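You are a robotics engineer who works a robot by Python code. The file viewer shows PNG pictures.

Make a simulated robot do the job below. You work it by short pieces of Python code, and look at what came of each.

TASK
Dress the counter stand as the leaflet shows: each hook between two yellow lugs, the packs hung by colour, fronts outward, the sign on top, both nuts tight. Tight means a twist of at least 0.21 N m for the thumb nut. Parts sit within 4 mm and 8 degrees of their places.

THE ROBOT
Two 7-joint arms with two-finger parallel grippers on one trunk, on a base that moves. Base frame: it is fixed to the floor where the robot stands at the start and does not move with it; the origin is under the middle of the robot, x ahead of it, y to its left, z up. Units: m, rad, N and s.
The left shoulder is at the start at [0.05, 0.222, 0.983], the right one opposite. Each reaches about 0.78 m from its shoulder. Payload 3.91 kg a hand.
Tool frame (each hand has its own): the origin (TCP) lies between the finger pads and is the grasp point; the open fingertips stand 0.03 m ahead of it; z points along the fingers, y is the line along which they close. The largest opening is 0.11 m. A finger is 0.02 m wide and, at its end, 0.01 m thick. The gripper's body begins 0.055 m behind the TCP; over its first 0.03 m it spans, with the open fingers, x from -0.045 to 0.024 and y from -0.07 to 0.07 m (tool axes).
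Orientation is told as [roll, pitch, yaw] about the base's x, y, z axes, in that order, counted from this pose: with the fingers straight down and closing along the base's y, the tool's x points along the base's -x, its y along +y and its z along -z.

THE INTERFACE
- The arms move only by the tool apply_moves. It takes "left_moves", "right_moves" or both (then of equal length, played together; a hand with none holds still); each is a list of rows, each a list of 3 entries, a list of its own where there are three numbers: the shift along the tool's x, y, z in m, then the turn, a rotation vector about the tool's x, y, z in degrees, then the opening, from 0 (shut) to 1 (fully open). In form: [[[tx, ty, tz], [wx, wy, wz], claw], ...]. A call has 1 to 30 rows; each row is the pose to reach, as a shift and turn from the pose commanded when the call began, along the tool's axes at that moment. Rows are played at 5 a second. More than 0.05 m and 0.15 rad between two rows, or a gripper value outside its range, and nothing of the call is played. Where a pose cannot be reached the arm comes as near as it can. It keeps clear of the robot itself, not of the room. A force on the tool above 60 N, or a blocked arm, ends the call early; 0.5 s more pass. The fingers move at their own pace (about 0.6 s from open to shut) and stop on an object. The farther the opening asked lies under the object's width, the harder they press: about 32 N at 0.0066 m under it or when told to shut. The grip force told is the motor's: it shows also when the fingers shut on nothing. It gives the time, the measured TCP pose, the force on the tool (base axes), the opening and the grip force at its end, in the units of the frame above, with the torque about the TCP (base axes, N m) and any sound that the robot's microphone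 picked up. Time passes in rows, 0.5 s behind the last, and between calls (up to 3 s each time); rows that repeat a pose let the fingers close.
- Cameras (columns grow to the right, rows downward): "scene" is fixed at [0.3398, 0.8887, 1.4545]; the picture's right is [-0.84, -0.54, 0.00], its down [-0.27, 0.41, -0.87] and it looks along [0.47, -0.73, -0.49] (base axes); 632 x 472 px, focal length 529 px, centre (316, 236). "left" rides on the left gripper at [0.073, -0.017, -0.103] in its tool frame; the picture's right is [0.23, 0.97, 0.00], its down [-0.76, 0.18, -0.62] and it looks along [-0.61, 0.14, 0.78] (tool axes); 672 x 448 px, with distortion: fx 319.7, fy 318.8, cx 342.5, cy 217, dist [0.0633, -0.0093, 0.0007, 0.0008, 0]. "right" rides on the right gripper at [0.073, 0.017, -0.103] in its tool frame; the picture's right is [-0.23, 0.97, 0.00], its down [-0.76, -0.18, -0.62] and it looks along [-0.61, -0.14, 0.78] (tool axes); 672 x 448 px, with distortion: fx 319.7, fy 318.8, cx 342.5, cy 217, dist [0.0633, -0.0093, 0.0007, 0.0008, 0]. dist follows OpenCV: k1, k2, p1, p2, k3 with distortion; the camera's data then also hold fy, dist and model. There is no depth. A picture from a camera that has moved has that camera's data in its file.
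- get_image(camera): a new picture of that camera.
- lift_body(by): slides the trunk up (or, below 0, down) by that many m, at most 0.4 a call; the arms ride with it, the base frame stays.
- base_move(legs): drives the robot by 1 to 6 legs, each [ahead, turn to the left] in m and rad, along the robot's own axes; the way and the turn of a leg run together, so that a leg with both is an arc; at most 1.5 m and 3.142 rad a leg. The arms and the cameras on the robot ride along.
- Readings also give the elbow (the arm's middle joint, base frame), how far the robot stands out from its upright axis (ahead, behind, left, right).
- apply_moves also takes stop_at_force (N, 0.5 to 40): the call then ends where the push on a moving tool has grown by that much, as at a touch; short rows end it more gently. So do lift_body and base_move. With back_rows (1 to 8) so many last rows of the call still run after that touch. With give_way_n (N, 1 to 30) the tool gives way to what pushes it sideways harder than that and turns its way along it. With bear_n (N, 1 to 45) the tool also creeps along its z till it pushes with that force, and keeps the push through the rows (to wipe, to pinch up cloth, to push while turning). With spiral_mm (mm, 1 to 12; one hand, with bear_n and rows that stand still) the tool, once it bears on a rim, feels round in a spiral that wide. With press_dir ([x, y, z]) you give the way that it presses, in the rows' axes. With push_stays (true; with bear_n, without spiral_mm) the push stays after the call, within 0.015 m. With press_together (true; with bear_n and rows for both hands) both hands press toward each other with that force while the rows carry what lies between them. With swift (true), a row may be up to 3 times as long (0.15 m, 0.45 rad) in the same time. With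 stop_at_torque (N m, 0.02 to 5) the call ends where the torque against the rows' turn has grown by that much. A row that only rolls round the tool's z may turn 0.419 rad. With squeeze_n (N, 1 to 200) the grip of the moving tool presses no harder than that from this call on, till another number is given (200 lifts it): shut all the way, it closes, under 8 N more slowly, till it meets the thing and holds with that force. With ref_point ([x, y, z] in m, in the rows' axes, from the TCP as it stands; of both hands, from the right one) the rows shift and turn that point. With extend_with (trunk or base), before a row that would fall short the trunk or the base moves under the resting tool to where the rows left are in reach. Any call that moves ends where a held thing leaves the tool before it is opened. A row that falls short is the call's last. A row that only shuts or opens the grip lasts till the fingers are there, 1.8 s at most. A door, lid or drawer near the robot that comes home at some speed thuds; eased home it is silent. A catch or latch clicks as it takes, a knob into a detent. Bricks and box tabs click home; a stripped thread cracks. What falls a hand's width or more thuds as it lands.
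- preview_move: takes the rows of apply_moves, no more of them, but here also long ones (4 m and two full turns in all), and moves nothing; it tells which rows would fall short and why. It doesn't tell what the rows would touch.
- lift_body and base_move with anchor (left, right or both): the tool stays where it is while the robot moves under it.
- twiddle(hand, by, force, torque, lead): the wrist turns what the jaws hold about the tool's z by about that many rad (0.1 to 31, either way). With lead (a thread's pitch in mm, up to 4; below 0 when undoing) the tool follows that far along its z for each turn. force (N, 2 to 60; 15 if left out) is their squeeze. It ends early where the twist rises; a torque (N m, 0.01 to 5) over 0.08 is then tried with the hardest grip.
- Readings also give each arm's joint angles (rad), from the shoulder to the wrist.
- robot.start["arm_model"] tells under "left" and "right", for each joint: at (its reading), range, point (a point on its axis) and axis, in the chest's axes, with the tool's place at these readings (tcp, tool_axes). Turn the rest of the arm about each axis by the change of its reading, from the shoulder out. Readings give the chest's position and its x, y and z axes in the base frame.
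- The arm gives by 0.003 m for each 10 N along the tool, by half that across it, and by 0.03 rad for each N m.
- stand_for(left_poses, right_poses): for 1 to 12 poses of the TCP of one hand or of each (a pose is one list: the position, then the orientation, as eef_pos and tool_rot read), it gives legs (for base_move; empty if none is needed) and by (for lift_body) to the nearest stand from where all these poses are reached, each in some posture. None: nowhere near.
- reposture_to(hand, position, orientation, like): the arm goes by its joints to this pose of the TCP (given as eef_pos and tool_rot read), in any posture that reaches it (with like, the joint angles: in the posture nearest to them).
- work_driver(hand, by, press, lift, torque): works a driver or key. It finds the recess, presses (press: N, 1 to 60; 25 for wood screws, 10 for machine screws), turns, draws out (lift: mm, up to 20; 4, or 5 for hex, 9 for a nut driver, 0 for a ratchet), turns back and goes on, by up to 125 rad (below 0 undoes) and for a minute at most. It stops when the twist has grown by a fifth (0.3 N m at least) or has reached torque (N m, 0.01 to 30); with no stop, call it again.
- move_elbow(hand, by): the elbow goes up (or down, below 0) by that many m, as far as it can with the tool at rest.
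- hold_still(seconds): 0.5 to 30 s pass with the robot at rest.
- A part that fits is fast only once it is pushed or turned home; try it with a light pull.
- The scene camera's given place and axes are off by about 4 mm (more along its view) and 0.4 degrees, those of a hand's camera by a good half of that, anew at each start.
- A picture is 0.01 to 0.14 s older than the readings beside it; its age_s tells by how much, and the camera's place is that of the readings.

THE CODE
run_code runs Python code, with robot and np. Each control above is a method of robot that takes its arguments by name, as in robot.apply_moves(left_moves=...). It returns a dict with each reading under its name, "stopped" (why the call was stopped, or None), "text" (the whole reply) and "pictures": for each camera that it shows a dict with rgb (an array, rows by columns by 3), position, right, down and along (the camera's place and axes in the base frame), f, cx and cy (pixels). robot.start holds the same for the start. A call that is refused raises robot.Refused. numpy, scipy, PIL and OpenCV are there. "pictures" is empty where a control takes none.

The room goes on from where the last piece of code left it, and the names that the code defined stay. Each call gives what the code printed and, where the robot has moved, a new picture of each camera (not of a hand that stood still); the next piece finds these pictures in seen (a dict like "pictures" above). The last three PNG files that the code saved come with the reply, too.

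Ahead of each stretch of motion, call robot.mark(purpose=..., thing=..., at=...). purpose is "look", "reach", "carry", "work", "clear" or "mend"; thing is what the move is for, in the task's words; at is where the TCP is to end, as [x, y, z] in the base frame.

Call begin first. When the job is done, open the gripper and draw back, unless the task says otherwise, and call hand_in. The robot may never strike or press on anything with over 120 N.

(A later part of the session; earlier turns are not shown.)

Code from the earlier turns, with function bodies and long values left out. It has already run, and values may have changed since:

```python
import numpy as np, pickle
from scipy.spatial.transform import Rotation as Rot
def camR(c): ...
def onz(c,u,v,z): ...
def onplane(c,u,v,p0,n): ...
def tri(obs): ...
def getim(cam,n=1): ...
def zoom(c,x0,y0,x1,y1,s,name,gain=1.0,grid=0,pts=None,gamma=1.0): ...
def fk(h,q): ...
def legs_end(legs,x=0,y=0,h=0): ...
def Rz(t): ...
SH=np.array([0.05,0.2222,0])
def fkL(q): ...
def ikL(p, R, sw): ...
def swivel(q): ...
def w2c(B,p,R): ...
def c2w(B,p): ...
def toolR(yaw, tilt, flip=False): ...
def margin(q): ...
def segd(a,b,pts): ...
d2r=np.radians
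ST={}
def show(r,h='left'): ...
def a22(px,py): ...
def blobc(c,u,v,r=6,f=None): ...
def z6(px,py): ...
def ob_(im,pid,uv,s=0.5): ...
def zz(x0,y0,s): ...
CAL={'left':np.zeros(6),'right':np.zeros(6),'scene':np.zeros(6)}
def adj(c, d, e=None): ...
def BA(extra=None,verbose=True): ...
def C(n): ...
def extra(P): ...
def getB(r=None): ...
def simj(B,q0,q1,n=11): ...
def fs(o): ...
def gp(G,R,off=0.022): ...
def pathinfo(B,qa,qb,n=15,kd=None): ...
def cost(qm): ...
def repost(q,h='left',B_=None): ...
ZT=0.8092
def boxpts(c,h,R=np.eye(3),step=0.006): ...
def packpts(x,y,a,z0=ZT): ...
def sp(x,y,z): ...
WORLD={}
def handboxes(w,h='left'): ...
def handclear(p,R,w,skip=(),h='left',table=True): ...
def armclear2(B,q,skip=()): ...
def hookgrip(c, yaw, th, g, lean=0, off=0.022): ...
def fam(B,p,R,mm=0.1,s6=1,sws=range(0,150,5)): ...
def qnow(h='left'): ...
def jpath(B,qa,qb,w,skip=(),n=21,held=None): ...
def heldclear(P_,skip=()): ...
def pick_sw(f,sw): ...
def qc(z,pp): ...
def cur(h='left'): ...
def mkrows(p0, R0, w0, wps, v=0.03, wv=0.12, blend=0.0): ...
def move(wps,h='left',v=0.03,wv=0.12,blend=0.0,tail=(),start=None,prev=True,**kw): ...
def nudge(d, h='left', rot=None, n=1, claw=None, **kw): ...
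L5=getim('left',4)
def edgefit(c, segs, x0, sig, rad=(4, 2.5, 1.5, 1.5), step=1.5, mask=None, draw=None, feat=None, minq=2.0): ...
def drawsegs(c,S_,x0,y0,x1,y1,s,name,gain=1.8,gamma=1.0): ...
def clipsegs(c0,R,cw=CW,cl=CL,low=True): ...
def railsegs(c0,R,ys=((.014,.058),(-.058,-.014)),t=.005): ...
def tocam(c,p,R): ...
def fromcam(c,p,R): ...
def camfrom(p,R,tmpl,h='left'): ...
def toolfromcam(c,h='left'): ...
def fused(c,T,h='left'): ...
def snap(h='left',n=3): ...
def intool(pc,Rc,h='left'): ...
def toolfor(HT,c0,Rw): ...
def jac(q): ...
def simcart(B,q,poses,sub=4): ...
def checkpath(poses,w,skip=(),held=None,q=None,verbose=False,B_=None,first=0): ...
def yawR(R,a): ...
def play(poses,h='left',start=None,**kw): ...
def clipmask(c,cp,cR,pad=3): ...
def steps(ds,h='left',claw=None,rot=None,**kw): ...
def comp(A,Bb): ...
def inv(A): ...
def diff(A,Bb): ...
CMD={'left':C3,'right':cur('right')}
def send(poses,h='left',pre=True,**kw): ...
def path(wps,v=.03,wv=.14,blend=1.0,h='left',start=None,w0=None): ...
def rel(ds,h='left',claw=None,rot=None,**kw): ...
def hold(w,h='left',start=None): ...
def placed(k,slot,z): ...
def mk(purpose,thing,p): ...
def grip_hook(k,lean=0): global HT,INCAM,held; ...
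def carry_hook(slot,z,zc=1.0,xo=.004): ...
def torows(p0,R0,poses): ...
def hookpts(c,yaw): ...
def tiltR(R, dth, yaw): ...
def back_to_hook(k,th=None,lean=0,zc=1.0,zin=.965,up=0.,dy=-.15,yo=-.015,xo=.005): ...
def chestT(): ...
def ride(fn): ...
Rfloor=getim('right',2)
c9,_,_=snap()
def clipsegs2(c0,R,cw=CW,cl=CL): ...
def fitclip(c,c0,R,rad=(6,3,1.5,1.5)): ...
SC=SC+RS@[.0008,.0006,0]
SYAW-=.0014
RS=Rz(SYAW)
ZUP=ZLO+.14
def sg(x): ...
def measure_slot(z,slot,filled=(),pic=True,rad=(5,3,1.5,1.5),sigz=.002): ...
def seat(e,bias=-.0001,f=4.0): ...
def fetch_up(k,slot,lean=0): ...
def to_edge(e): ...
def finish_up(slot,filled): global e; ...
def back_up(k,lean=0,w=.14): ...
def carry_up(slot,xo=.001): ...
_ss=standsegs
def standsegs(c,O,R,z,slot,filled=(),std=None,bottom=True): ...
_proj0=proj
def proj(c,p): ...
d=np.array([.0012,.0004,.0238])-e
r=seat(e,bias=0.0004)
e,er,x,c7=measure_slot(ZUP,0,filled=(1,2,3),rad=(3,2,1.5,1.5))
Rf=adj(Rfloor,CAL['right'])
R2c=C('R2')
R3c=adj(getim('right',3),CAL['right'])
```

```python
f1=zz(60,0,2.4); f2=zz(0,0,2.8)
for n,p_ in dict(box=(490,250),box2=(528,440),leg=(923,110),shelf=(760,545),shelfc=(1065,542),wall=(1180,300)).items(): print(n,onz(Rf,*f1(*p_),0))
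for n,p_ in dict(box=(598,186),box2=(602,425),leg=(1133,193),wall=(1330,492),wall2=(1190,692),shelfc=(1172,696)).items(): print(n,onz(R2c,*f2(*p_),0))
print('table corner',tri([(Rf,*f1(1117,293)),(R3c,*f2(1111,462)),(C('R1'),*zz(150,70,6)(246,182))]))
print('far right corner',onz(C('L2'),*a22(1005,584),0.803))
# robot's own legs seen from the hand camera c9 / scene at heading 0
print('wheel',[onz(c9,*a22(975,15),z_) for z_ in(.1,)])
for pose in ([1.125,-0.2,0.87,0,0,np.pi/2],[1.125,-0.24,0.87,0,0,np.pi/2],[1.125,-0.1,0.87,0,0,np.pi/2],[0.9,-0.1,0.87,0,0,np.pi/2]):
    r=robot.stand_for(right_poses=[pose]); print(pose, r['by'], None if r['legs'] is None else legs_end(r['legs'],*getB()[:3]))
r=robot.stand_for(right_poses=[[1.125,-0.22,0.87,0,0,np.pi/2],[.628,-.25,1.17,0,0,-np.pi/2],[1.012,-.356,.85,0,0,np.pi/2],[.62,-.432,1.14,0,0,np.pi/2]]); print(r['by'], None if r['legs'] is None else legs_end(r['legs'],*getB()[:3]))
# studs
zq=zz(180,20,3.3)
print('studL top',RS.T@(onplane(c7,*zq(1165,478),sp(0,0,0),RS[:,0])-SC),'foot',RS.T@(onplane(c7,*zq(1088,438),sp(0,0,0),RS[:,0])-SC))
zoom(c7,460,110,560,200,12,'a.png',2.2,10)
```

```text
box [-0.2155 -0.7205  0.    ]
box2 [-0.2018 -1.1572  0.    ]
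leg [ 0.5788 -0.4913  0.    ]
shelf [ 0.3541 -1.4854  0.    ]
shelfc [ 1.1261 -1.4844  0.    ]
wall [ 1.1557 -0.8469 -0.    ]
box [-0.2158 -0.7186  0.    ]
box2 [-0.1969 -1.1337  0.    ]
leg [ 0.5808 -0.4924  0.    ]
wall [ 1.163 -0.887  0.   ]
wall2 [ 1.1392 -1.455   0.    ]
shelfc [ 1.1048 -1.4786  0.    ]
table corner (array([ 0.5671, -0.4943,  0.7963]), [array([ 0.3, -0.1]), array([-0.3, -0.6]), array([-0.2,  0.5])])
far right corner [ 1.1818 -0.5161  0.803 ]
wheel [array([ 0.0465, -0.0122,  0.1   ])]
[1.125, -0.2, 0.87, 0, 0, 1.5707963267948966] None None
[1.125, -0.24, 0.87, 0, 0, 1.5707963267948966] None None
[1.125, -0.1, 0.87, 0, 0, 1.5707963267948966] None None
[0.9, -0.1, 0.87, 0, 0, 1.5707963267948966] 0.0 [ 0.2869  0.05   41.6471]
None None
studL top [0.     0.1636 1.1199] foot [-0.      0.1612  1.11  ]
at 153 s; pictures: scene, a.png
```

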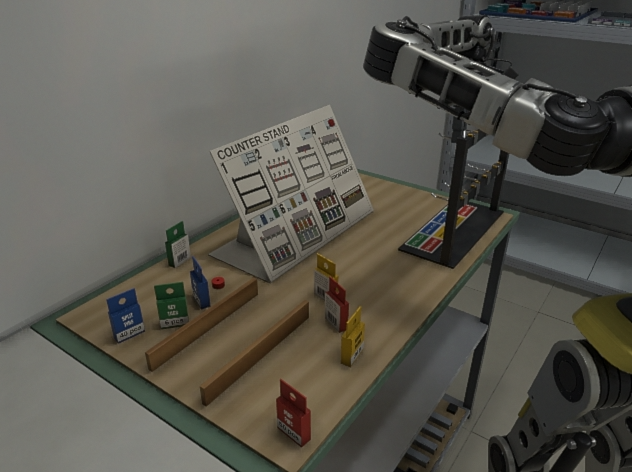

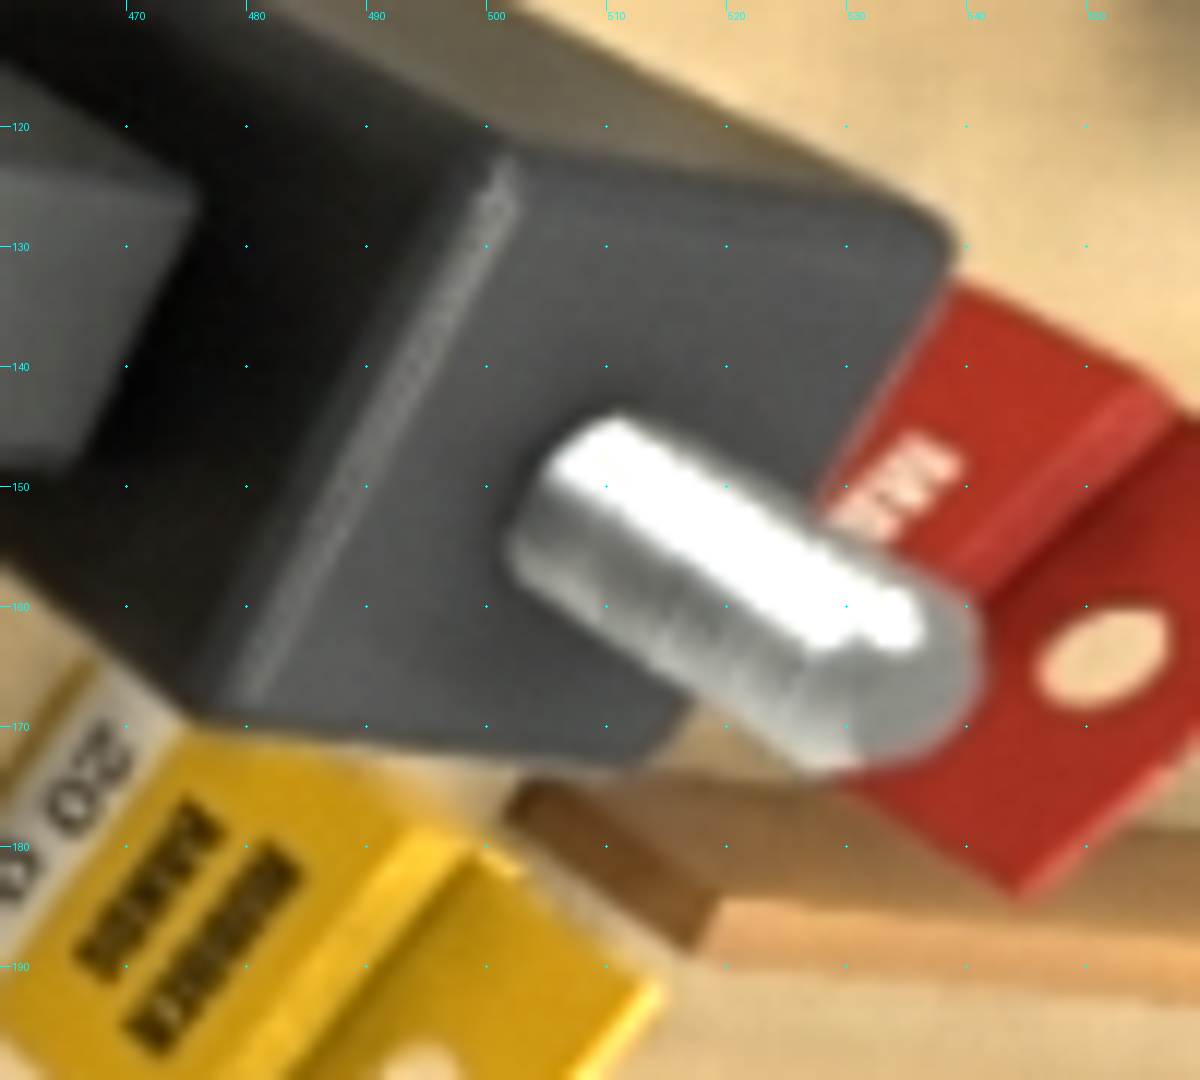

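```python
c0=camfrom(np.zeros(3),np.eye(3),L5)
for p_ in[(76,239),(606,319),(0,313),(672,400)]: print(onplane(c0,*p_,[.024,0,0],[1,0,0]))
R1c=C('R1'); f=zz(290,170,7)
print('hole',onz(R1c,*f(211,669),0.812),'corner',onz(R1c,*f(173,652),0.812),onz(R1c,*f(335,637),0.812),'plate foot',onz(R1c,*f(300,657),0.812))
f=zz(480,40,6); L2c=C('L2')
print('strip edge',onz(L2c,*f(187,1043),0.812),onz(L2c,*f(270,1000),0.812),'plate foot',onz(L2c,*f(215,1058),0.812),onz(L2c,*f(285,1020),0.812))
for x_ in(1.115,1.125): print('top corner',onplane(L2c,*f(318,1135),[x_,0,0],[1,0,0]))
L3c=C('L3')
for p_ in[(262,321),(640,395),(940,452)]: print('rim',onz(L3c,*a22(*p_),0.805))
for p_ in[(262,334),(640,402),(940,461)]: print('rim out',onz(L3c,*a22(*p_),0.805))
print('foot',onz(L3c,*a22(255,263),0.811),onz(L3c,*a22(385,290),0.811),onz(C('S0'),*zz(95,210,9)(1018,402),0.811))
zoom(R3c,560,100,672,260,6,'a.png',1.8,10)
zoom(L3c,100,120,480,240,3.8,'b.png',2.0,10)
for p_ in[(1200,715),(1120,590),(1260,455)]: print(onz(R3c,*f2(*p_),0))
zoom(R3c,340,150,480,270,8,'c.png',2,10)
```

```text
[ 0.024  -0.0545 -0.0587]
[ 0.024   0.053  -0.0584]
[ 0.024  -0.0547 -0.0737]
[ 0.024   0.0539 -0.0746]
hole [ 1.1241 -0.3575  0.812 ] corner [ 1.1094 -0.3712  0.812 ] [ 1.1168 -0.2977  0.812 ] plate foot [ 1.1258 -0.3162  0.812 ]
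strip edge [ 1.1113 -0.3115  0.812 ] [ 1.1148 -0.2779  0.812 ] plate foot [ 1.1268 -0.308   0.812 ] [ 1.1288 -0.2791  0.812 ]
top corner [ 1.115  -0.2924  0.8835]
top corner [ 1.125  -0.2934  0.8748]
rim [1.1831 0.0302 0.805 ]
rim [1.194  0.2625 0.805 ]
rim [1.2036 0.4793 0.805 ]
rim out [1.2007 0.022  0.805 ]
rim out [1.2046 0.2625 0.805 ]
rim out [1.2183 0.4853 0.805 ]
foot [1.1087 0.0636 0.811 ] [1.1111 0.1265 0.811 ] [1.1105 0.1495 0.811 ]
[ 1.4886 -1.2828  0.    ]
[ 1.1078 -1.0616  0.    ]
[ 1.1553 -0.6719  0.    ]
at 153 s; pictures: a.png, b.png, c.png
```

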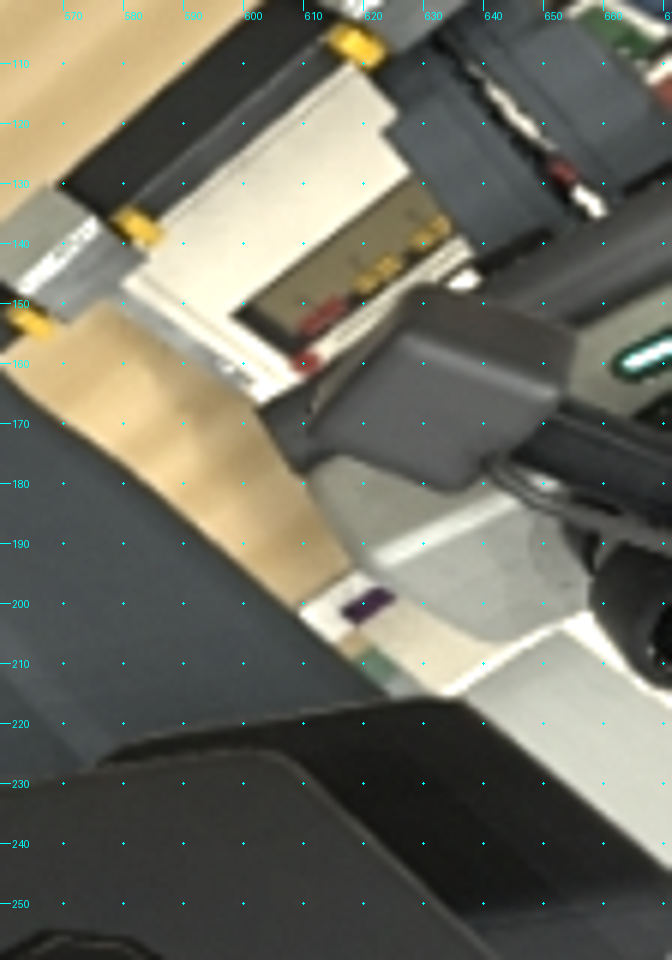

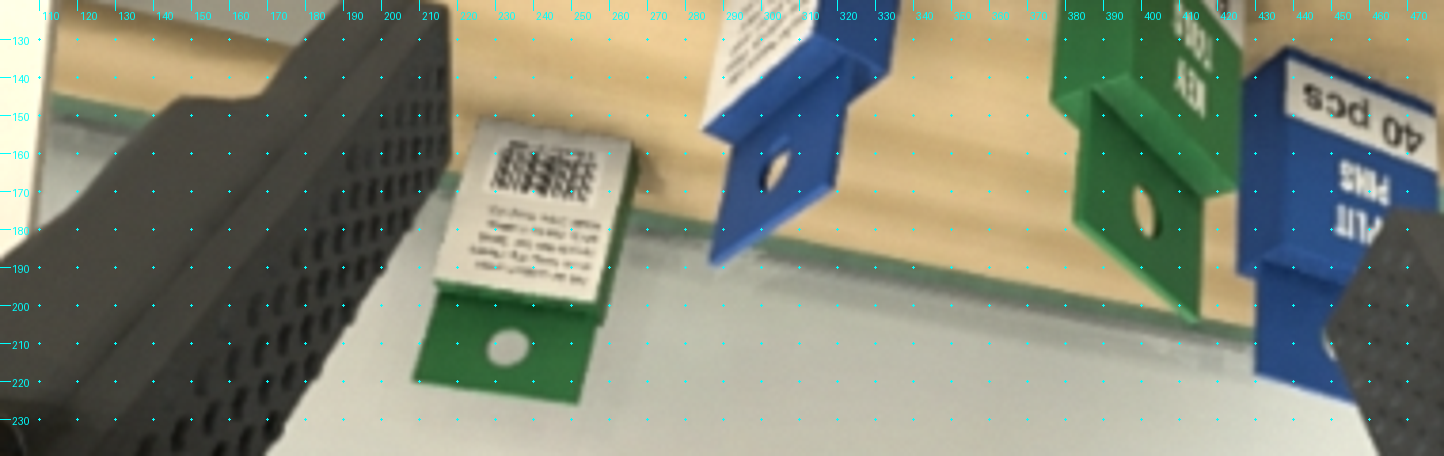

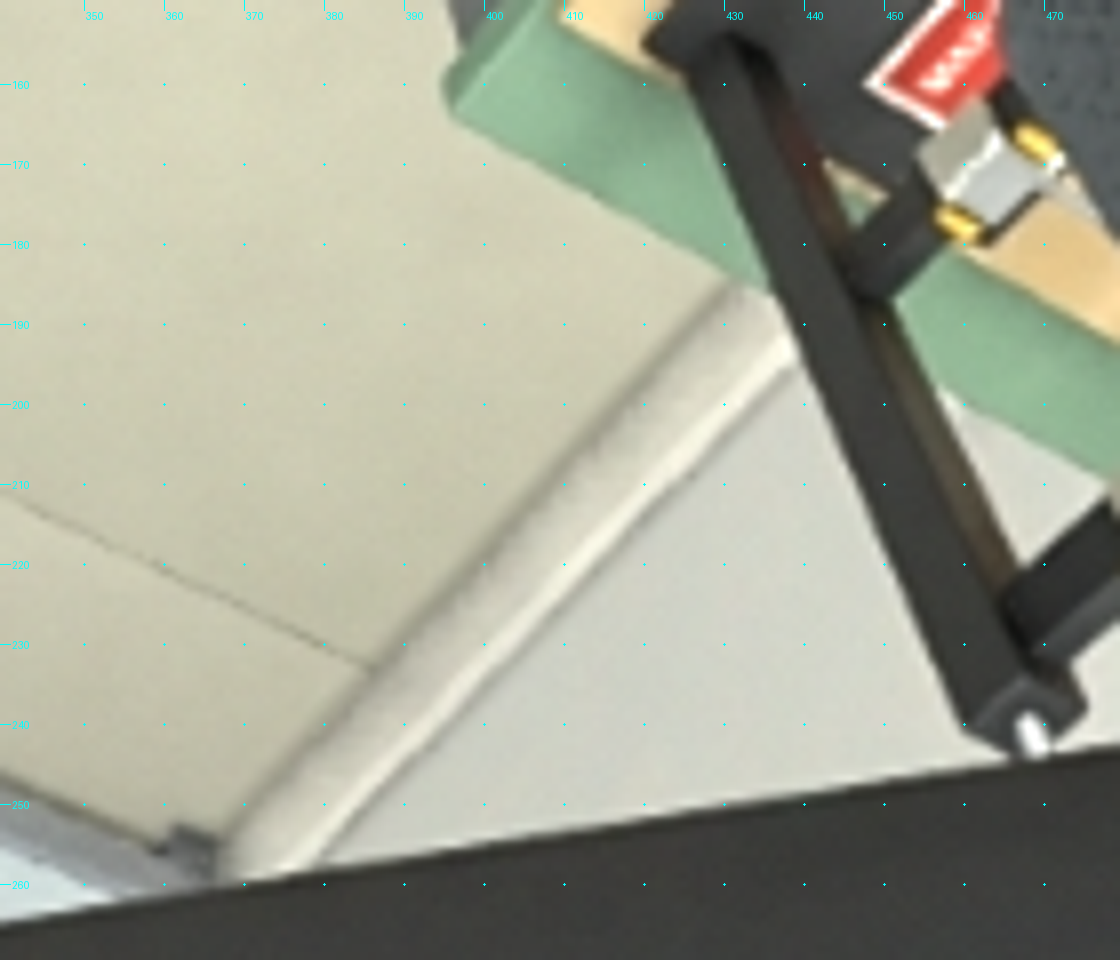

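```python
MY=np.diag([1.,-1,1])
qr=np.array(ST['right_joint angles']); a=fk('right',qr); b=fkL(qr); print(a[0],MY@b[0],'\n',a[1],'\n',MY@b[1]@MY)
def fkH(q,h):
    f=fkL(q)
    return f if h=='left' else (MY@f[0],MY@f[1]@MY,MY@f[2],MY@f[3])
def mirB(B): return (B[0],-B[1],-B[2],B[3])
def famH(B,p,R,h,mm=.1,s6=(1,),sws=range(-60,150,5),any3=False):
    pc,Rc=w2c(B,p,R)
    if h=='right': pc,Rc=MY@pc,MY@Rc@MY
    o=[]
    for sw in sws:
        for q in ikL(pc,Rc,d2r(sw)):
            if q[0]>0 and (any3 or q[2]<0) and np.sign(q[5]) in s6 and margin(q)>mm: o.append((sw,q,None))
    return o
def armclear2(B,q,skip=(),h='left'):
    f=fkH(q,h); S=c2w(B,SH if h=='left' else MY@SH);E=c2w(B,f[2]);W=c2w(B,f[3]); best=(9,None,None)
    for k,P_ in WORLD.items():
        if k in skip: continue
        for nm,a,b,r_ in(('upper',S,E,.058),('fore',E,W,.048),('elbow',E,E+1e-6,.072)):
            d=segd(a,b,P_)-r_
            if d<best[0]: best=(round(float(d),4),k,nm)
    return best
def simH(B,q,poses,h):
    if h=='left': return simcart(B,q,poses)
    return simcart(mirB(B),q,[(MY@p,MY@R@MY,w) for p,R,w in poses])
def checkpath(poses,w,skip=(),held=None,q=None,verbose=False,B_=None,first=0,h='left'):
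    B_=B_ or getB(); qs=simH(B_,qnow(h) if q is None else q,poses,h); bh=ba=bo=(9,); mm=9; er=0
    for i,((pw,Rw,cl_),q_) in enumerate(zip(poses,qs)):
        mm=min(mm,margin(q_)); er=max(er,np.linalg.norm(c2w(B_,fkH(q_,h)[0])-pw))
        if i<first: continue
        a=handclear(pw,Rw,w if w is not None else cl_*.11,skip,h=h,table=False); b=armclear2(B_,q_,skip,h); o=(9,) if held is None else heldclear(held@Rw.T+pw,skip)
        if a[0]<bh[0]: bh=a+(i,)
        if b[0]<ba[0]: ba=b+(i,)
        if o[0]<bo[0]: bo=o+(i,)
        if verbose: print(i,np.round(pw,3),np.round(q_,2),'sw%.0f'%np.degrees(swivel(q_)),a,b,o)
    print('rows',len(poses),'hand',bh,'arm',ba,'held',bo,'margin %.2f'%mm,'short %.3f'%er,'end sw %.0f'%np.degrees(swivel(qs[-1])),np.round(qs[-1],2))
    return qs
def handboxes(w,h='left'):
    s=-1 if h=='left' else 1
    b=[]
    for k in(1,-1):
        b.append(([0,k*(w/2+.005),.0175],[.0105,.005,.0125])); b.append(([0,k*(w/2+.009),-.03],[.012,.009,.035]))
    b+=[([0,0,-.084],[.025,.0555,.027]),([-.035,0,-.09],[.011,.025,.035]),([0,0,-.165],[.038,.038,.055]),([.08,s*.018,-.112],[.02,.018,.02]),([.048,s*.01,-.125],[.02,.012,.012])]
    return np.array([x[0] for x in b]),np.array([x[1] for x in b])
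def wallx(y): return 1.205+0.04*(y+.2)
WORLD['wall']=np.array([[wallx(y),y,z] for y in np.arange(-1.1,.6,.012) for z in np.arange(.8,1.5,.012)])
SGC=np.array([1.134,-.197,ZT]); SGY=d2r(-3.5)
def signpts(c,R): return np.vstack([boxpts(c+R@[0,0,.0015],[.015,.175,.0015],R),boxpts(c+R@[0,0,.034],[.0015,.121,.031],R)])
WORLD['sign']=signpts(SGC,Rz(SGY))
for Bt in[(0.67,-.83,d2r(120),1.217),(0.67,-.83,d2r(110),1.217)]:
  print(Bt)
  for n,p_,R_ in[('pick',[1.132,-.23,.875],toolR(np.pi/2+SGY,0)),('pickF',[1.132,-.23,.875],toolR(np.pi/2+SGY,0,True)),('place',sp(0,.033,1.176),toolR(np.pi/2+SYAW,0,True)),('placeS',sp(0,-.033,1.176),toolR(np.pi/2+SYAW,0)),('nut2',[1.012,-.356,.842],toolR(np.pi/2,0)),('screw',sp(0,-.16,1.145),toolR(np.pi/2,0))]:
    f=famH(Bt,p_,R_,'right'); print(' ',n,handclear(np.array(p_),R_,.02,['sign','nut2'],'right',False),[(s[0],armclear2(Bt,s[1],(),'right')[0],round(s[1][6],1)) for s in f[::4]])
```

```text
[ 0.2431 -0.1363  0.1924] [ 0.2431 -0.1364  0.1924] 
 [[-1.     -0.0011  0.0001]
 [-0.0011  1.     -0.0003]
 [-0.0001 -0.0003 -1.    ]] 
 [[-1.     -0.001   0.    ]
 [-0.001   1.     -0.0001]
 [-0.     -0.0001 -1.    ]]
(0.67, -0.83, np.float64(2.0943951023931953), 1.217)
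  pick (0.0158, 'wall', 'housing') []
  pickF (0.0158, 'wall', 'housing') [(45, 0.0238, np.float64(-0.2)), (65, 0.0238, np.float64(-0.1)), (85, 0.0238, np.float64(-0.1)), (105, 0.0238, np.float64(-0.1))]
  place (0.0416, 'frame', 'tip-') [(50, 0.2134, np.float64(1.0)), (70, 0.2117, np.float64(1.1)), (90, 0.193, np.float64(1.1))]
  placeS (0.0416, 'frame', 'tip+') [(50, 0.2134, np.float64(-2.0)), (70, 0.213, np.float64(-1.9)), (90, 0.2024, np.float64(-1.8))]
  nut2 (0.0495, 'leaf', 'box') [(45, 0.0292, np.float64(-2.6)), (65, 0.0038, np.float64(-2.6))]
  screw (0.007, 'frame', 'tip+') [(45, 0.163, np.float64(-1.7)), (65, 0.163, np.float64(-1.5)), (85, 0.1613, np.float64(-1.4))]
(0.67, -0.83, np.float64(1.9198621771937625), 1.217)
  pick (0.0158, 'wall', 'housing') [(140, 0.0238, np.float64(2.9))]
  pickF (0.0158, 'wall', 'housing') [(40, 0.0238, np.float64(-0.2)), (60, 0.0238, np.float64(-0.1)), (80, 0.0238, np.float64(-0.1)), (100, 0.0238, np.float64(-0.1)), (120, 0.0238, np.float64(-0.2)), (140, 0.0238, np.float64(-0.2))]
  place (0.0416, 'frame', 'tip-') [(40, 0.2134, np.float64(0.8)), (60, 0.2121, np.float64(0.9)), (80, 0.1982, np.float64(1.0)), (100, 0.1638, np.float64(1.0))]
  placeS (0.0416, 'frame', 'tip+') [(40, 0.2134, np.float64(-2.1)), (60, 0.2134, np.float64(-2.0)), (80, 0.2088, np.float64(-1.9))]
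  nut2 (0.0495, 'leaf', 'box') [(60, 0.0009, np.float64(-2.6)), (80, -0.0112, np.float64(-2.6))]
  screw (0.007, 'frame', 'tip+') [(30, 0.163, np.float64(-1.9)), (50, 0.163, np.float64(-1.7)), (70, 0.163, np.float64(-1.5)), (90, 0.159, np.float64(-1.5))]
at 153 s; pictures: none, as the robot has not moved
```

```python
B=getB(); p0,R0_=CMD['left']
ptr=c2w(B,np.array([.36,.2,.09])); Rtr=Rz(B[2])@toolR(d2r(-135),d2r(5),True)
poses=hold(.14)+path([(p0+[.003,-.004,.035],R0_,.14),(ptr,Rtr,.3)],[.02,.04],w0=.14)
print(ptr,Rot.from_matrix(Rtr@R0_.T).as_rotvec(degrees=True)); qs=checkpath(poses,.016,['Ha0'])
```

```text
[ 0.6195 -0.136   1.3063] [-14.1441   0.8975  -1.1491]
rows 8 hand (0.0146, 'frame', 'tip+', 0) arm (0.1263, 'frame', 'fore', 0) held (9,) margin 0.01 short 0.000 end sw 90 [ 2.26  0.78 -1.54  1.65 -0.9   2.   -1.3 ]
at 153 s; pictures: none, as the robot has not moved
```

```python
ptr=c2w(B,np.array([.38,.21,.05])); Rtr=Rz(B[2])@toolR(d2r(-135),d2r(-3),True)
poses=hold(.14)+path([(p0+[.003,-.004,.035],R0_,.14),(ptr,Rtr,.35)],[.02,.04],w0=.14); qs=checkpath(poses,.016,['Ha0'])
mk('clear','hook',ptr); r=send(poses); show(r)
cTop,_,_=snap(n=4)
mk('reach','sign',[1.132,-.23,.875])
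B=getB(); r=ride(lambda: robot.base_move(legs=[[0.0,float(-np.pi/2-B[2])],[0.493,0.0]])); B=getB(); print(B,np.degrees(B[2]),r['stopped'],r['stands out'])
zoom(cTop,0,0,672,300,2.2,'a.png',1.8)
```

```text
rows 7 hand (0.0146, 'frame', 'tip+', 0) arm (0.1263, 'frame', 'fore', 0) held (9,) margin 0.08 short 0.000 end sw 87 [ 2.22  0.82 -1.59  1.77 -1.08  1.93 -1.33]
stop None | pos [0.639, -0.1444, 1.2633] rot [-0.003, -0.053, -0.054] F [-0.3, 0.5, 0.6] T [0.02, 0.0, 0.03] w 0.0387 0.1 q [2.34, 0.815, -1.742, 1.782, -1.025, 1.852, -1.363] elb [0.6887, 0.1272, 1.3675]
    left joints allow a turn about the tool's z of : [1.571, -4.712]
left cmd vs read (array([-2. ,  1.7, -1.9]), array([-4. , -1.1,  5.8]))
right cmd vs read (array([-1.6,  0.5,  0.3]), array([-2.3, -0.1,  0.4]))
(0.2283, -0.4978, np.float64(-1.579296122095437), 1.2176) -90.48700239744609 None [0.432, 0.293, 0.491, 0.434]
at 160 s; pictures: scene, right, left, a.png
```

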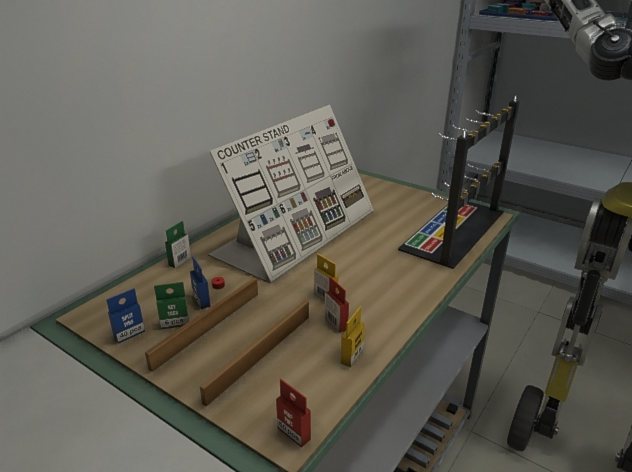

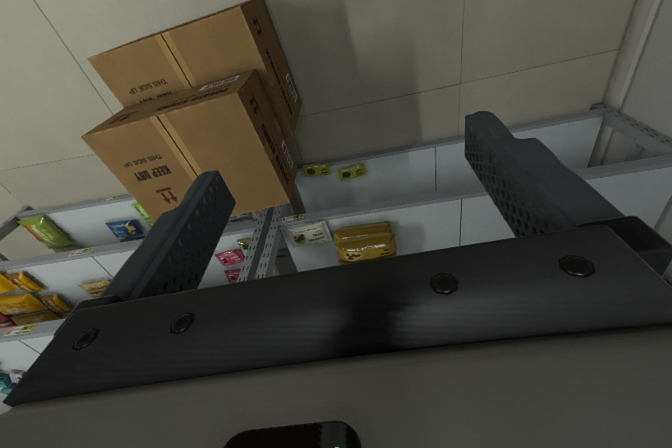

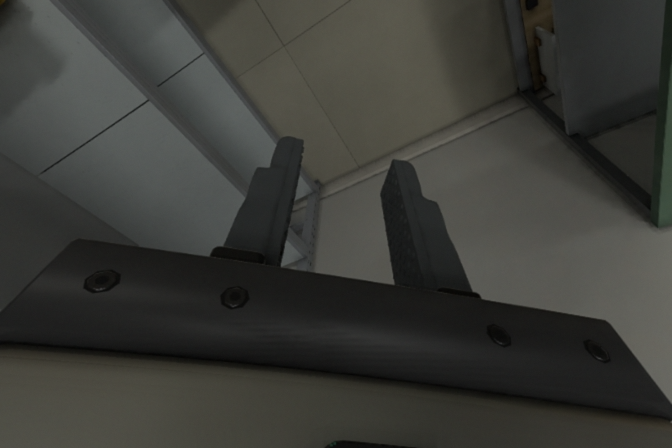

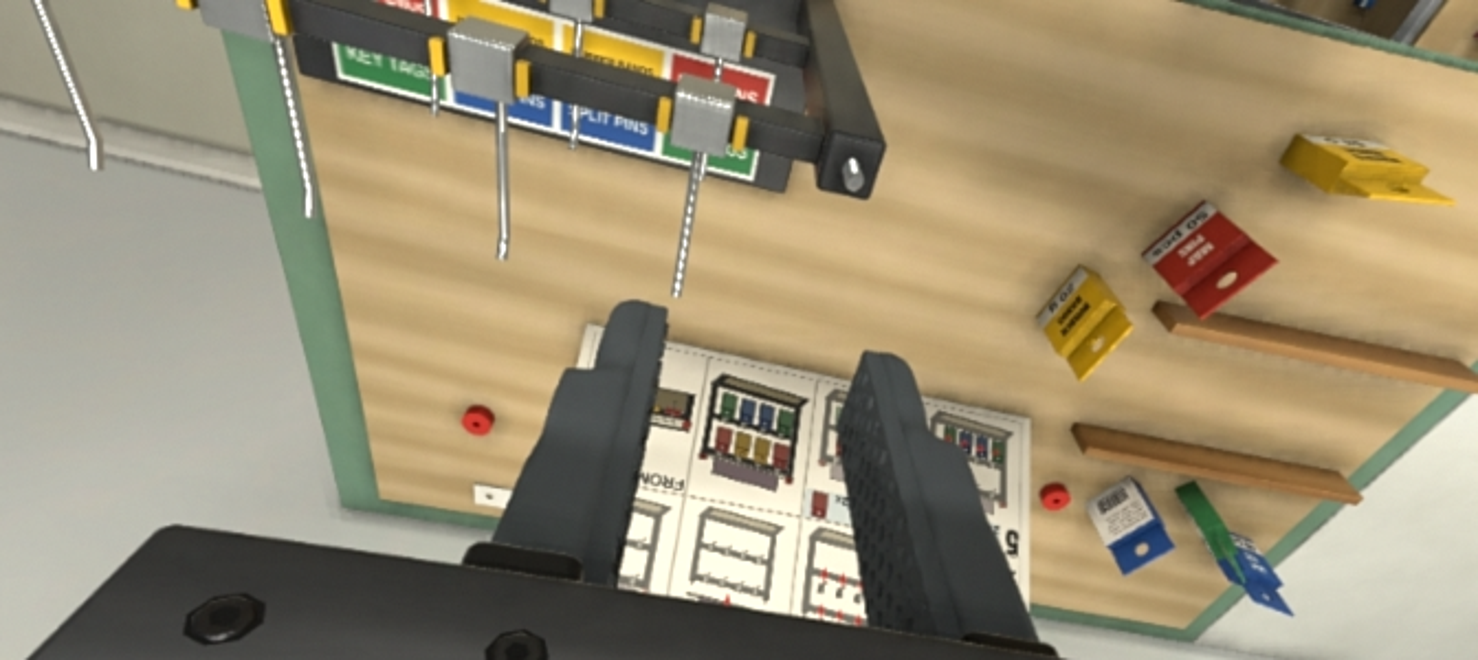

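```python
cw,_,_=snap(n=2); print([onz(cw,*p_,0) for p_ in[(360,167),(516,93),(322,184)]])
assert min(onz(cw,*p_,0)[0] for p_ in[(360,167),(516,93)])>1.145
t1=-B[2]; rad_=0.332
legs=[[float(rad_*t1),float(t1)],[0.108,0.0]]; print(legs_end(legs,*B[:3]))
r=ride(lambda: robot.base_move(legs=legs)); B=getB(); print(B,np.degrees(B[2]),r['stopped'],r['stands out'])
assert r['stopped'] is None and B[0]<.685 and B[1]<-.815
r=ride(lambda: robot.base_move(legs=[[0.0,float(d2r(115)-B[2])]])); B=getB(); print(B,np.degrees(B[2]),r['stopped'],r['stands out'])
cr,_,_=snap('right',4); zoom(cr,0,0,672,300,2.2,'a.png',1.6)
```

```text
[array([ 1.1421, -1.2487,  0.    ]), array([ 1.1733, -0.5251,  0.    ]), array([ 1.1279, -1.4701,  0.    ])]
Traceback (most recent call last):
  File "code91", line 3, in <module>
    assert min(onz(cw,*p_,0)[0] for p_ in[(360,167),(516,93)])>1.145
           ^^^^^^^^^^^^^^^^^^^^^^^^^^^^^^^^^^^^^^^^^^^^^^^^^^^^^^^^^
AssertionError
at 160 s; pictures: none, as the robot has not moved
```

```python
t1=-B[2]; rad_=0.332
legs=[[float(rad_*t1),float(t1)],[0.103,0.0]]; print(legs_end(legs,*B[:3]))
r=ride(lambda: robot.base_move(legs=legs)); B=getB(); print(B,np.degrees(B[2]),r['stopped'],r['stands out'])
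assert r['stopped'] is None and B[0]<.68 and B[1]<-.815
r=ride(lambda: robot.base_move(legs=[[0.0,float(d2r(115)-B[2])]])); B=getB(); print(B,np.degrees(B[2]),r['stopped'],r['stands out'])
cr,_,_=snap('right',4); zoom(cr,0,0,672,300,2.2,'a.png',1.6)
```

```text
[ 0.6633 -0.8326  0.    ]
left cmd vs read (array([-2.9, -1.5, -1.7]), array([-0.6, -1.2,  2.8]))
right cmd vs read (array([-2. , -0.9, -1.8]), array([ 0.1,  0.4, -0.8]))
(0.6634, -0.8373, np.float64(-0.003199989077400442), 1.2172) -0.18334586862300745 None [0.432, 0.293, 0.491, 0.434]
left cmd vs read (array([ 1.3, -0.1, -3.2]), array([ 2.5, -1.6,  2.2]))
right cmd vs read (array([ 2.5, -0.2, -2.1]), array([ 0.1, -1. ,  1.9]))
(0.6633, -0.8366, np.float64(2.02236938846341), 1.2182) 115.87323057540668 None [0.432, 0.293, 0.491, 0.434]
at 171 s; pictures: scene, right, left, a.png
```

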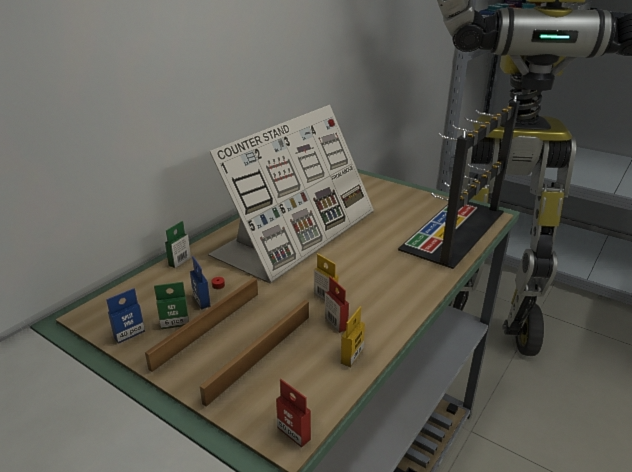

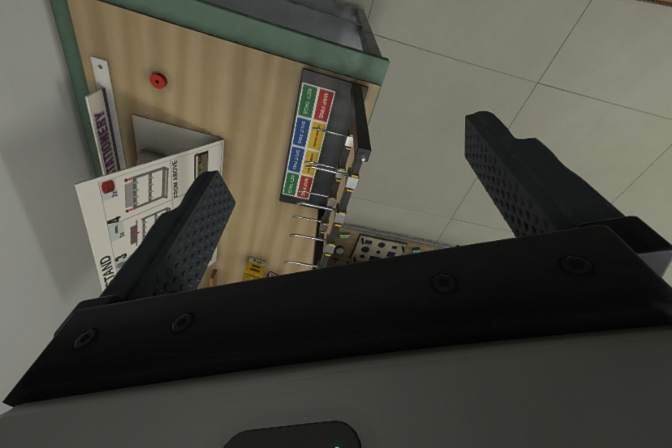

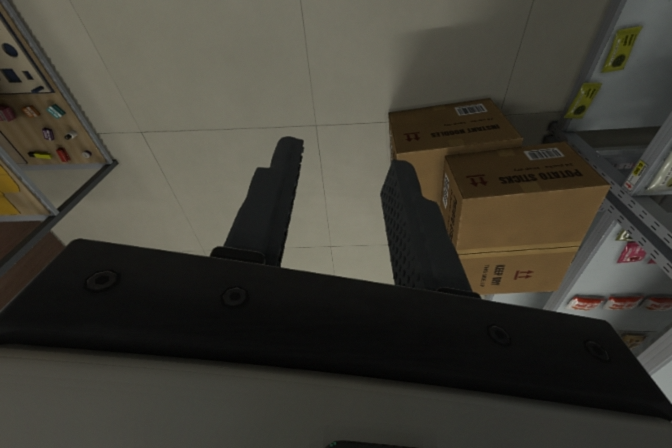

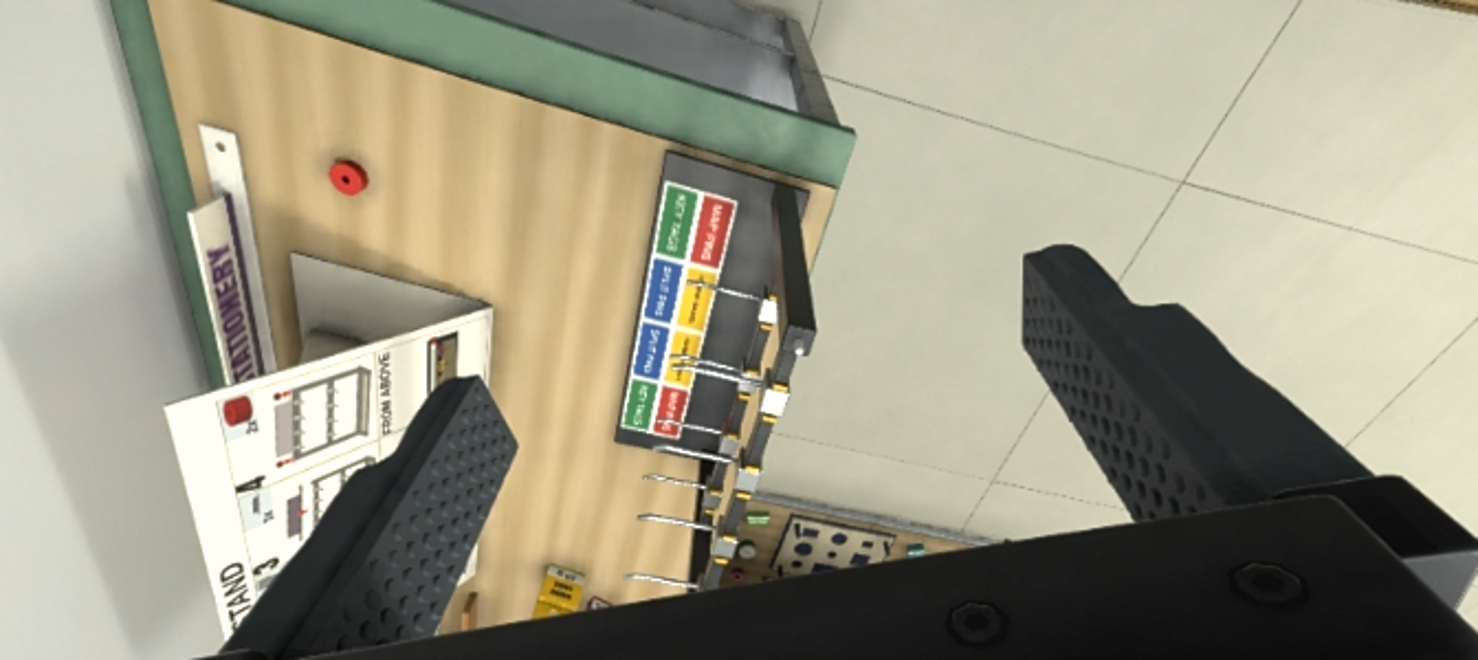

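```python
zoom(cr,50,30,250,220,7,'a.png',1.7,10)
zoom(cr,270,50,400,290,5.5,'b.png',1.9,10)
zoom(cTop,150,170,250,240,12,'c.png',1.7,10)
```

```text
at 171 s; pictures: a.png, b.png, c.png
```

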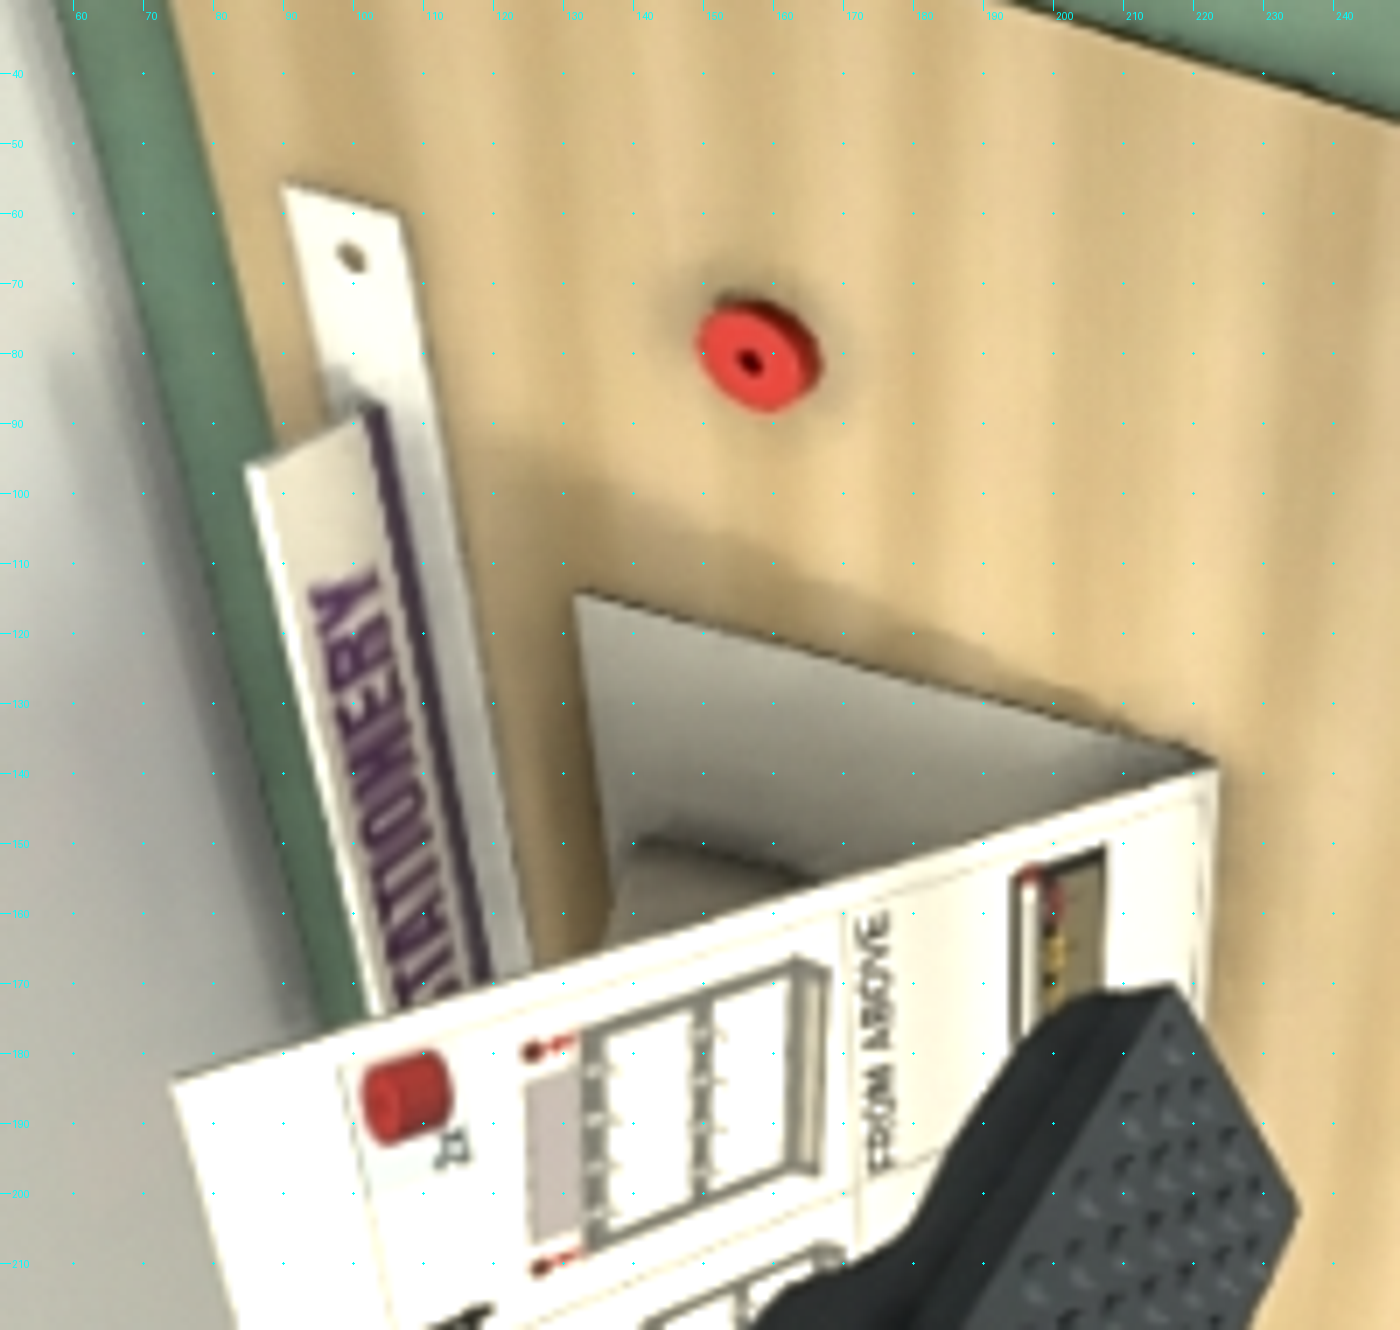

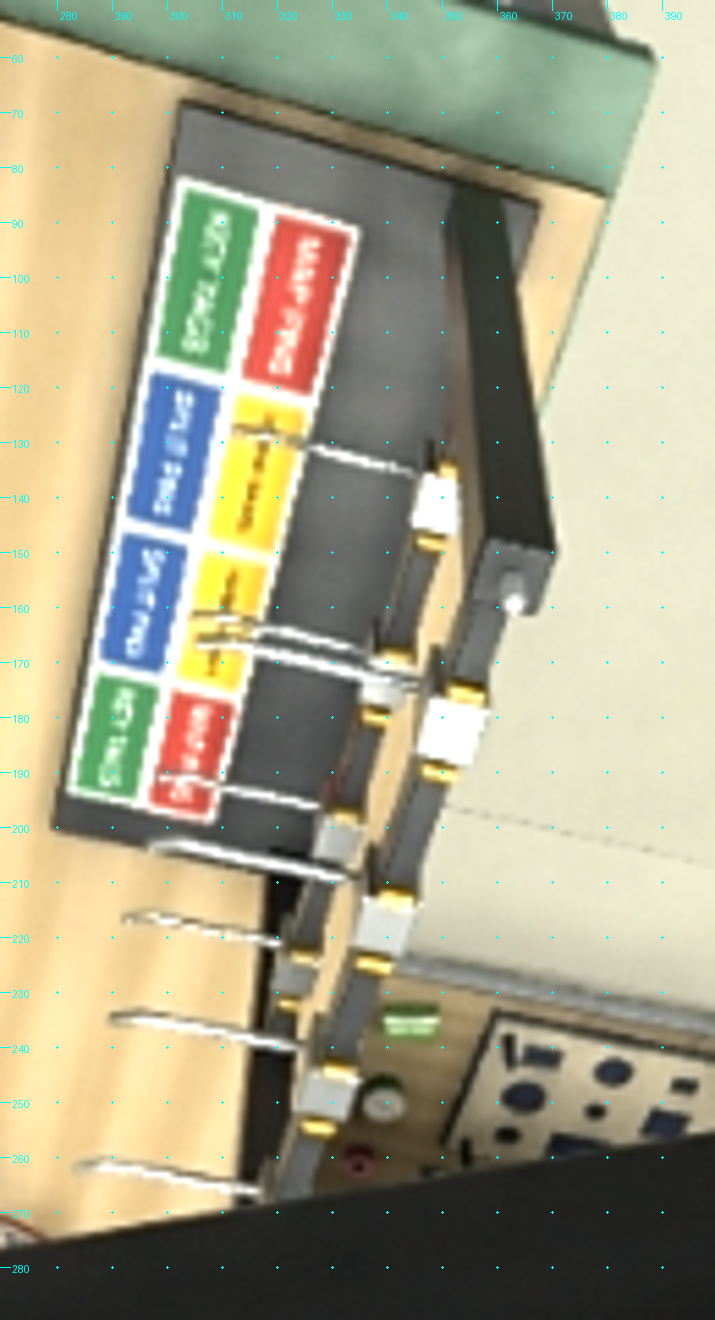

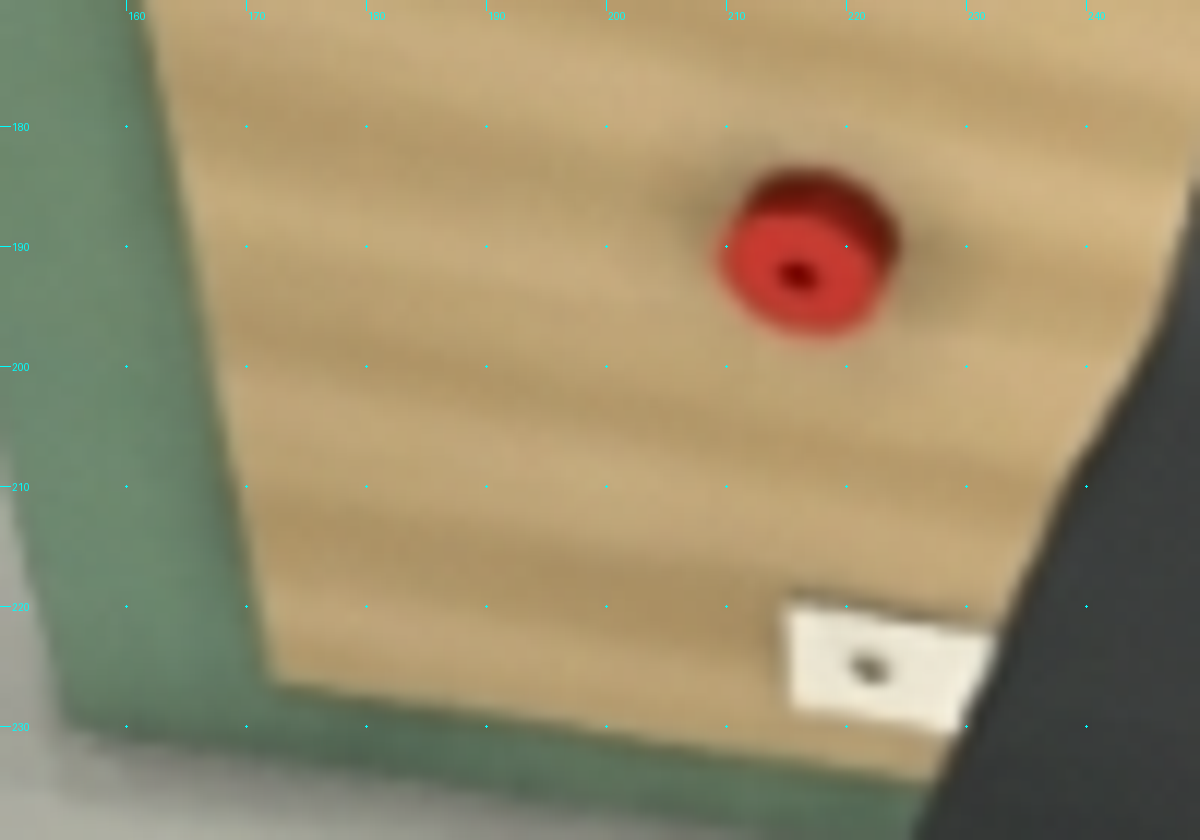

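```python
import inspect, time
print(CAL.keys(), {k:np.round(v,4) for k,v in CAL.items()})
print(ST)
sc=adj(getim('scene'),CAL['scene'])
zoom(sc,0,0,632,472,2,'s1.png')
zoom(cr,0,0,672,448,2,'s2.png')
zoom(cTop,0,0,672,448,2,'s3.png')
```

```text
dict_keys(['left', 'right', 'scene']) {'left': array([-0.0009, -0.0007,  0.0013, -0.0029, -0.0031,  0.0027]), 'right': array([ 0.0017,  0.0009,  0.0013, -0.0023,  0.0009,  0.0033]), 'scene': array([ 0.0027, -0.0005, -0.0074, -0.0025,  0.003 , -0.003 ])}
{'stopped': None, 'clock': 170.6, 'left_eef_pos': [0.3111, -0.5876, 1.2639], 'left_tool_rot': [-0.004, -0.053, 2.813], 'left_ft_force': [0.0, -0.8, -0.1], 'left_wrist_torque': [-0.01, 0.0, -0.01], 'left_gripper_width': 0.0387, 'left_gripper_force': 0.1, 'left_joint angles': [2.335, 0.815, -1.737, 1.784, -1.025, 1.852, -1.358], 'left_elbow': [0.1909, -0.8321, 1.3655], 'right_eef_pos': [0.6808, -0.5588, 1.409], 'right_tool_rot': [0.0, 0.0, 2.024], 'right_ft_force': [1.2, 0.6, 0.7], 'right_wrist_torque': [-0.02, 0.02, -0.03], 'right_gripper_width': 0.1101, 'right_gripper_force': 0.0, 'right_joint angles': [2.786, 0.579, -1.728, 1.6, -0.489, 2.012, -1.939], 'right_elbow': [0.9321, -0.5458, 1.4568], 'trunk travel left (down, up)': [-0.459, 0.023], 'robot x, y, heading': [0.6631, -0.8397, 2.022], 'stands out': [0.432, 0.293, 0.491, 0.434], 'chest position': [0.6633, -0.8366, 1.2182], 'chest axes': [[-0.4364, 0.8998, 0.0], [-0.8998, -0.4364, 0.0], [0.0, 0.0, 1.0]], 'left_mean force': [-0.17, 0.26, 0.52], 'right_mean force': [0.1, -0.09, -0.23], "left joints allow a turn about the tool's z of": [1.571, -4.712], 'stopped in row 3 (left hand)': "the force on the tool changed by as much as was asked; the commanded pose now lies on the row's line, as far along as the tool got", 'stopped in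 row 6 (left hand)': "the force on the tool changed by as much as was asked; the commanded pose now lies on the row's line, as far along as the tool got", 'cut short': 'leg 1'}
at 171 s; pictures: s1.png, s2.png, s3.png
```

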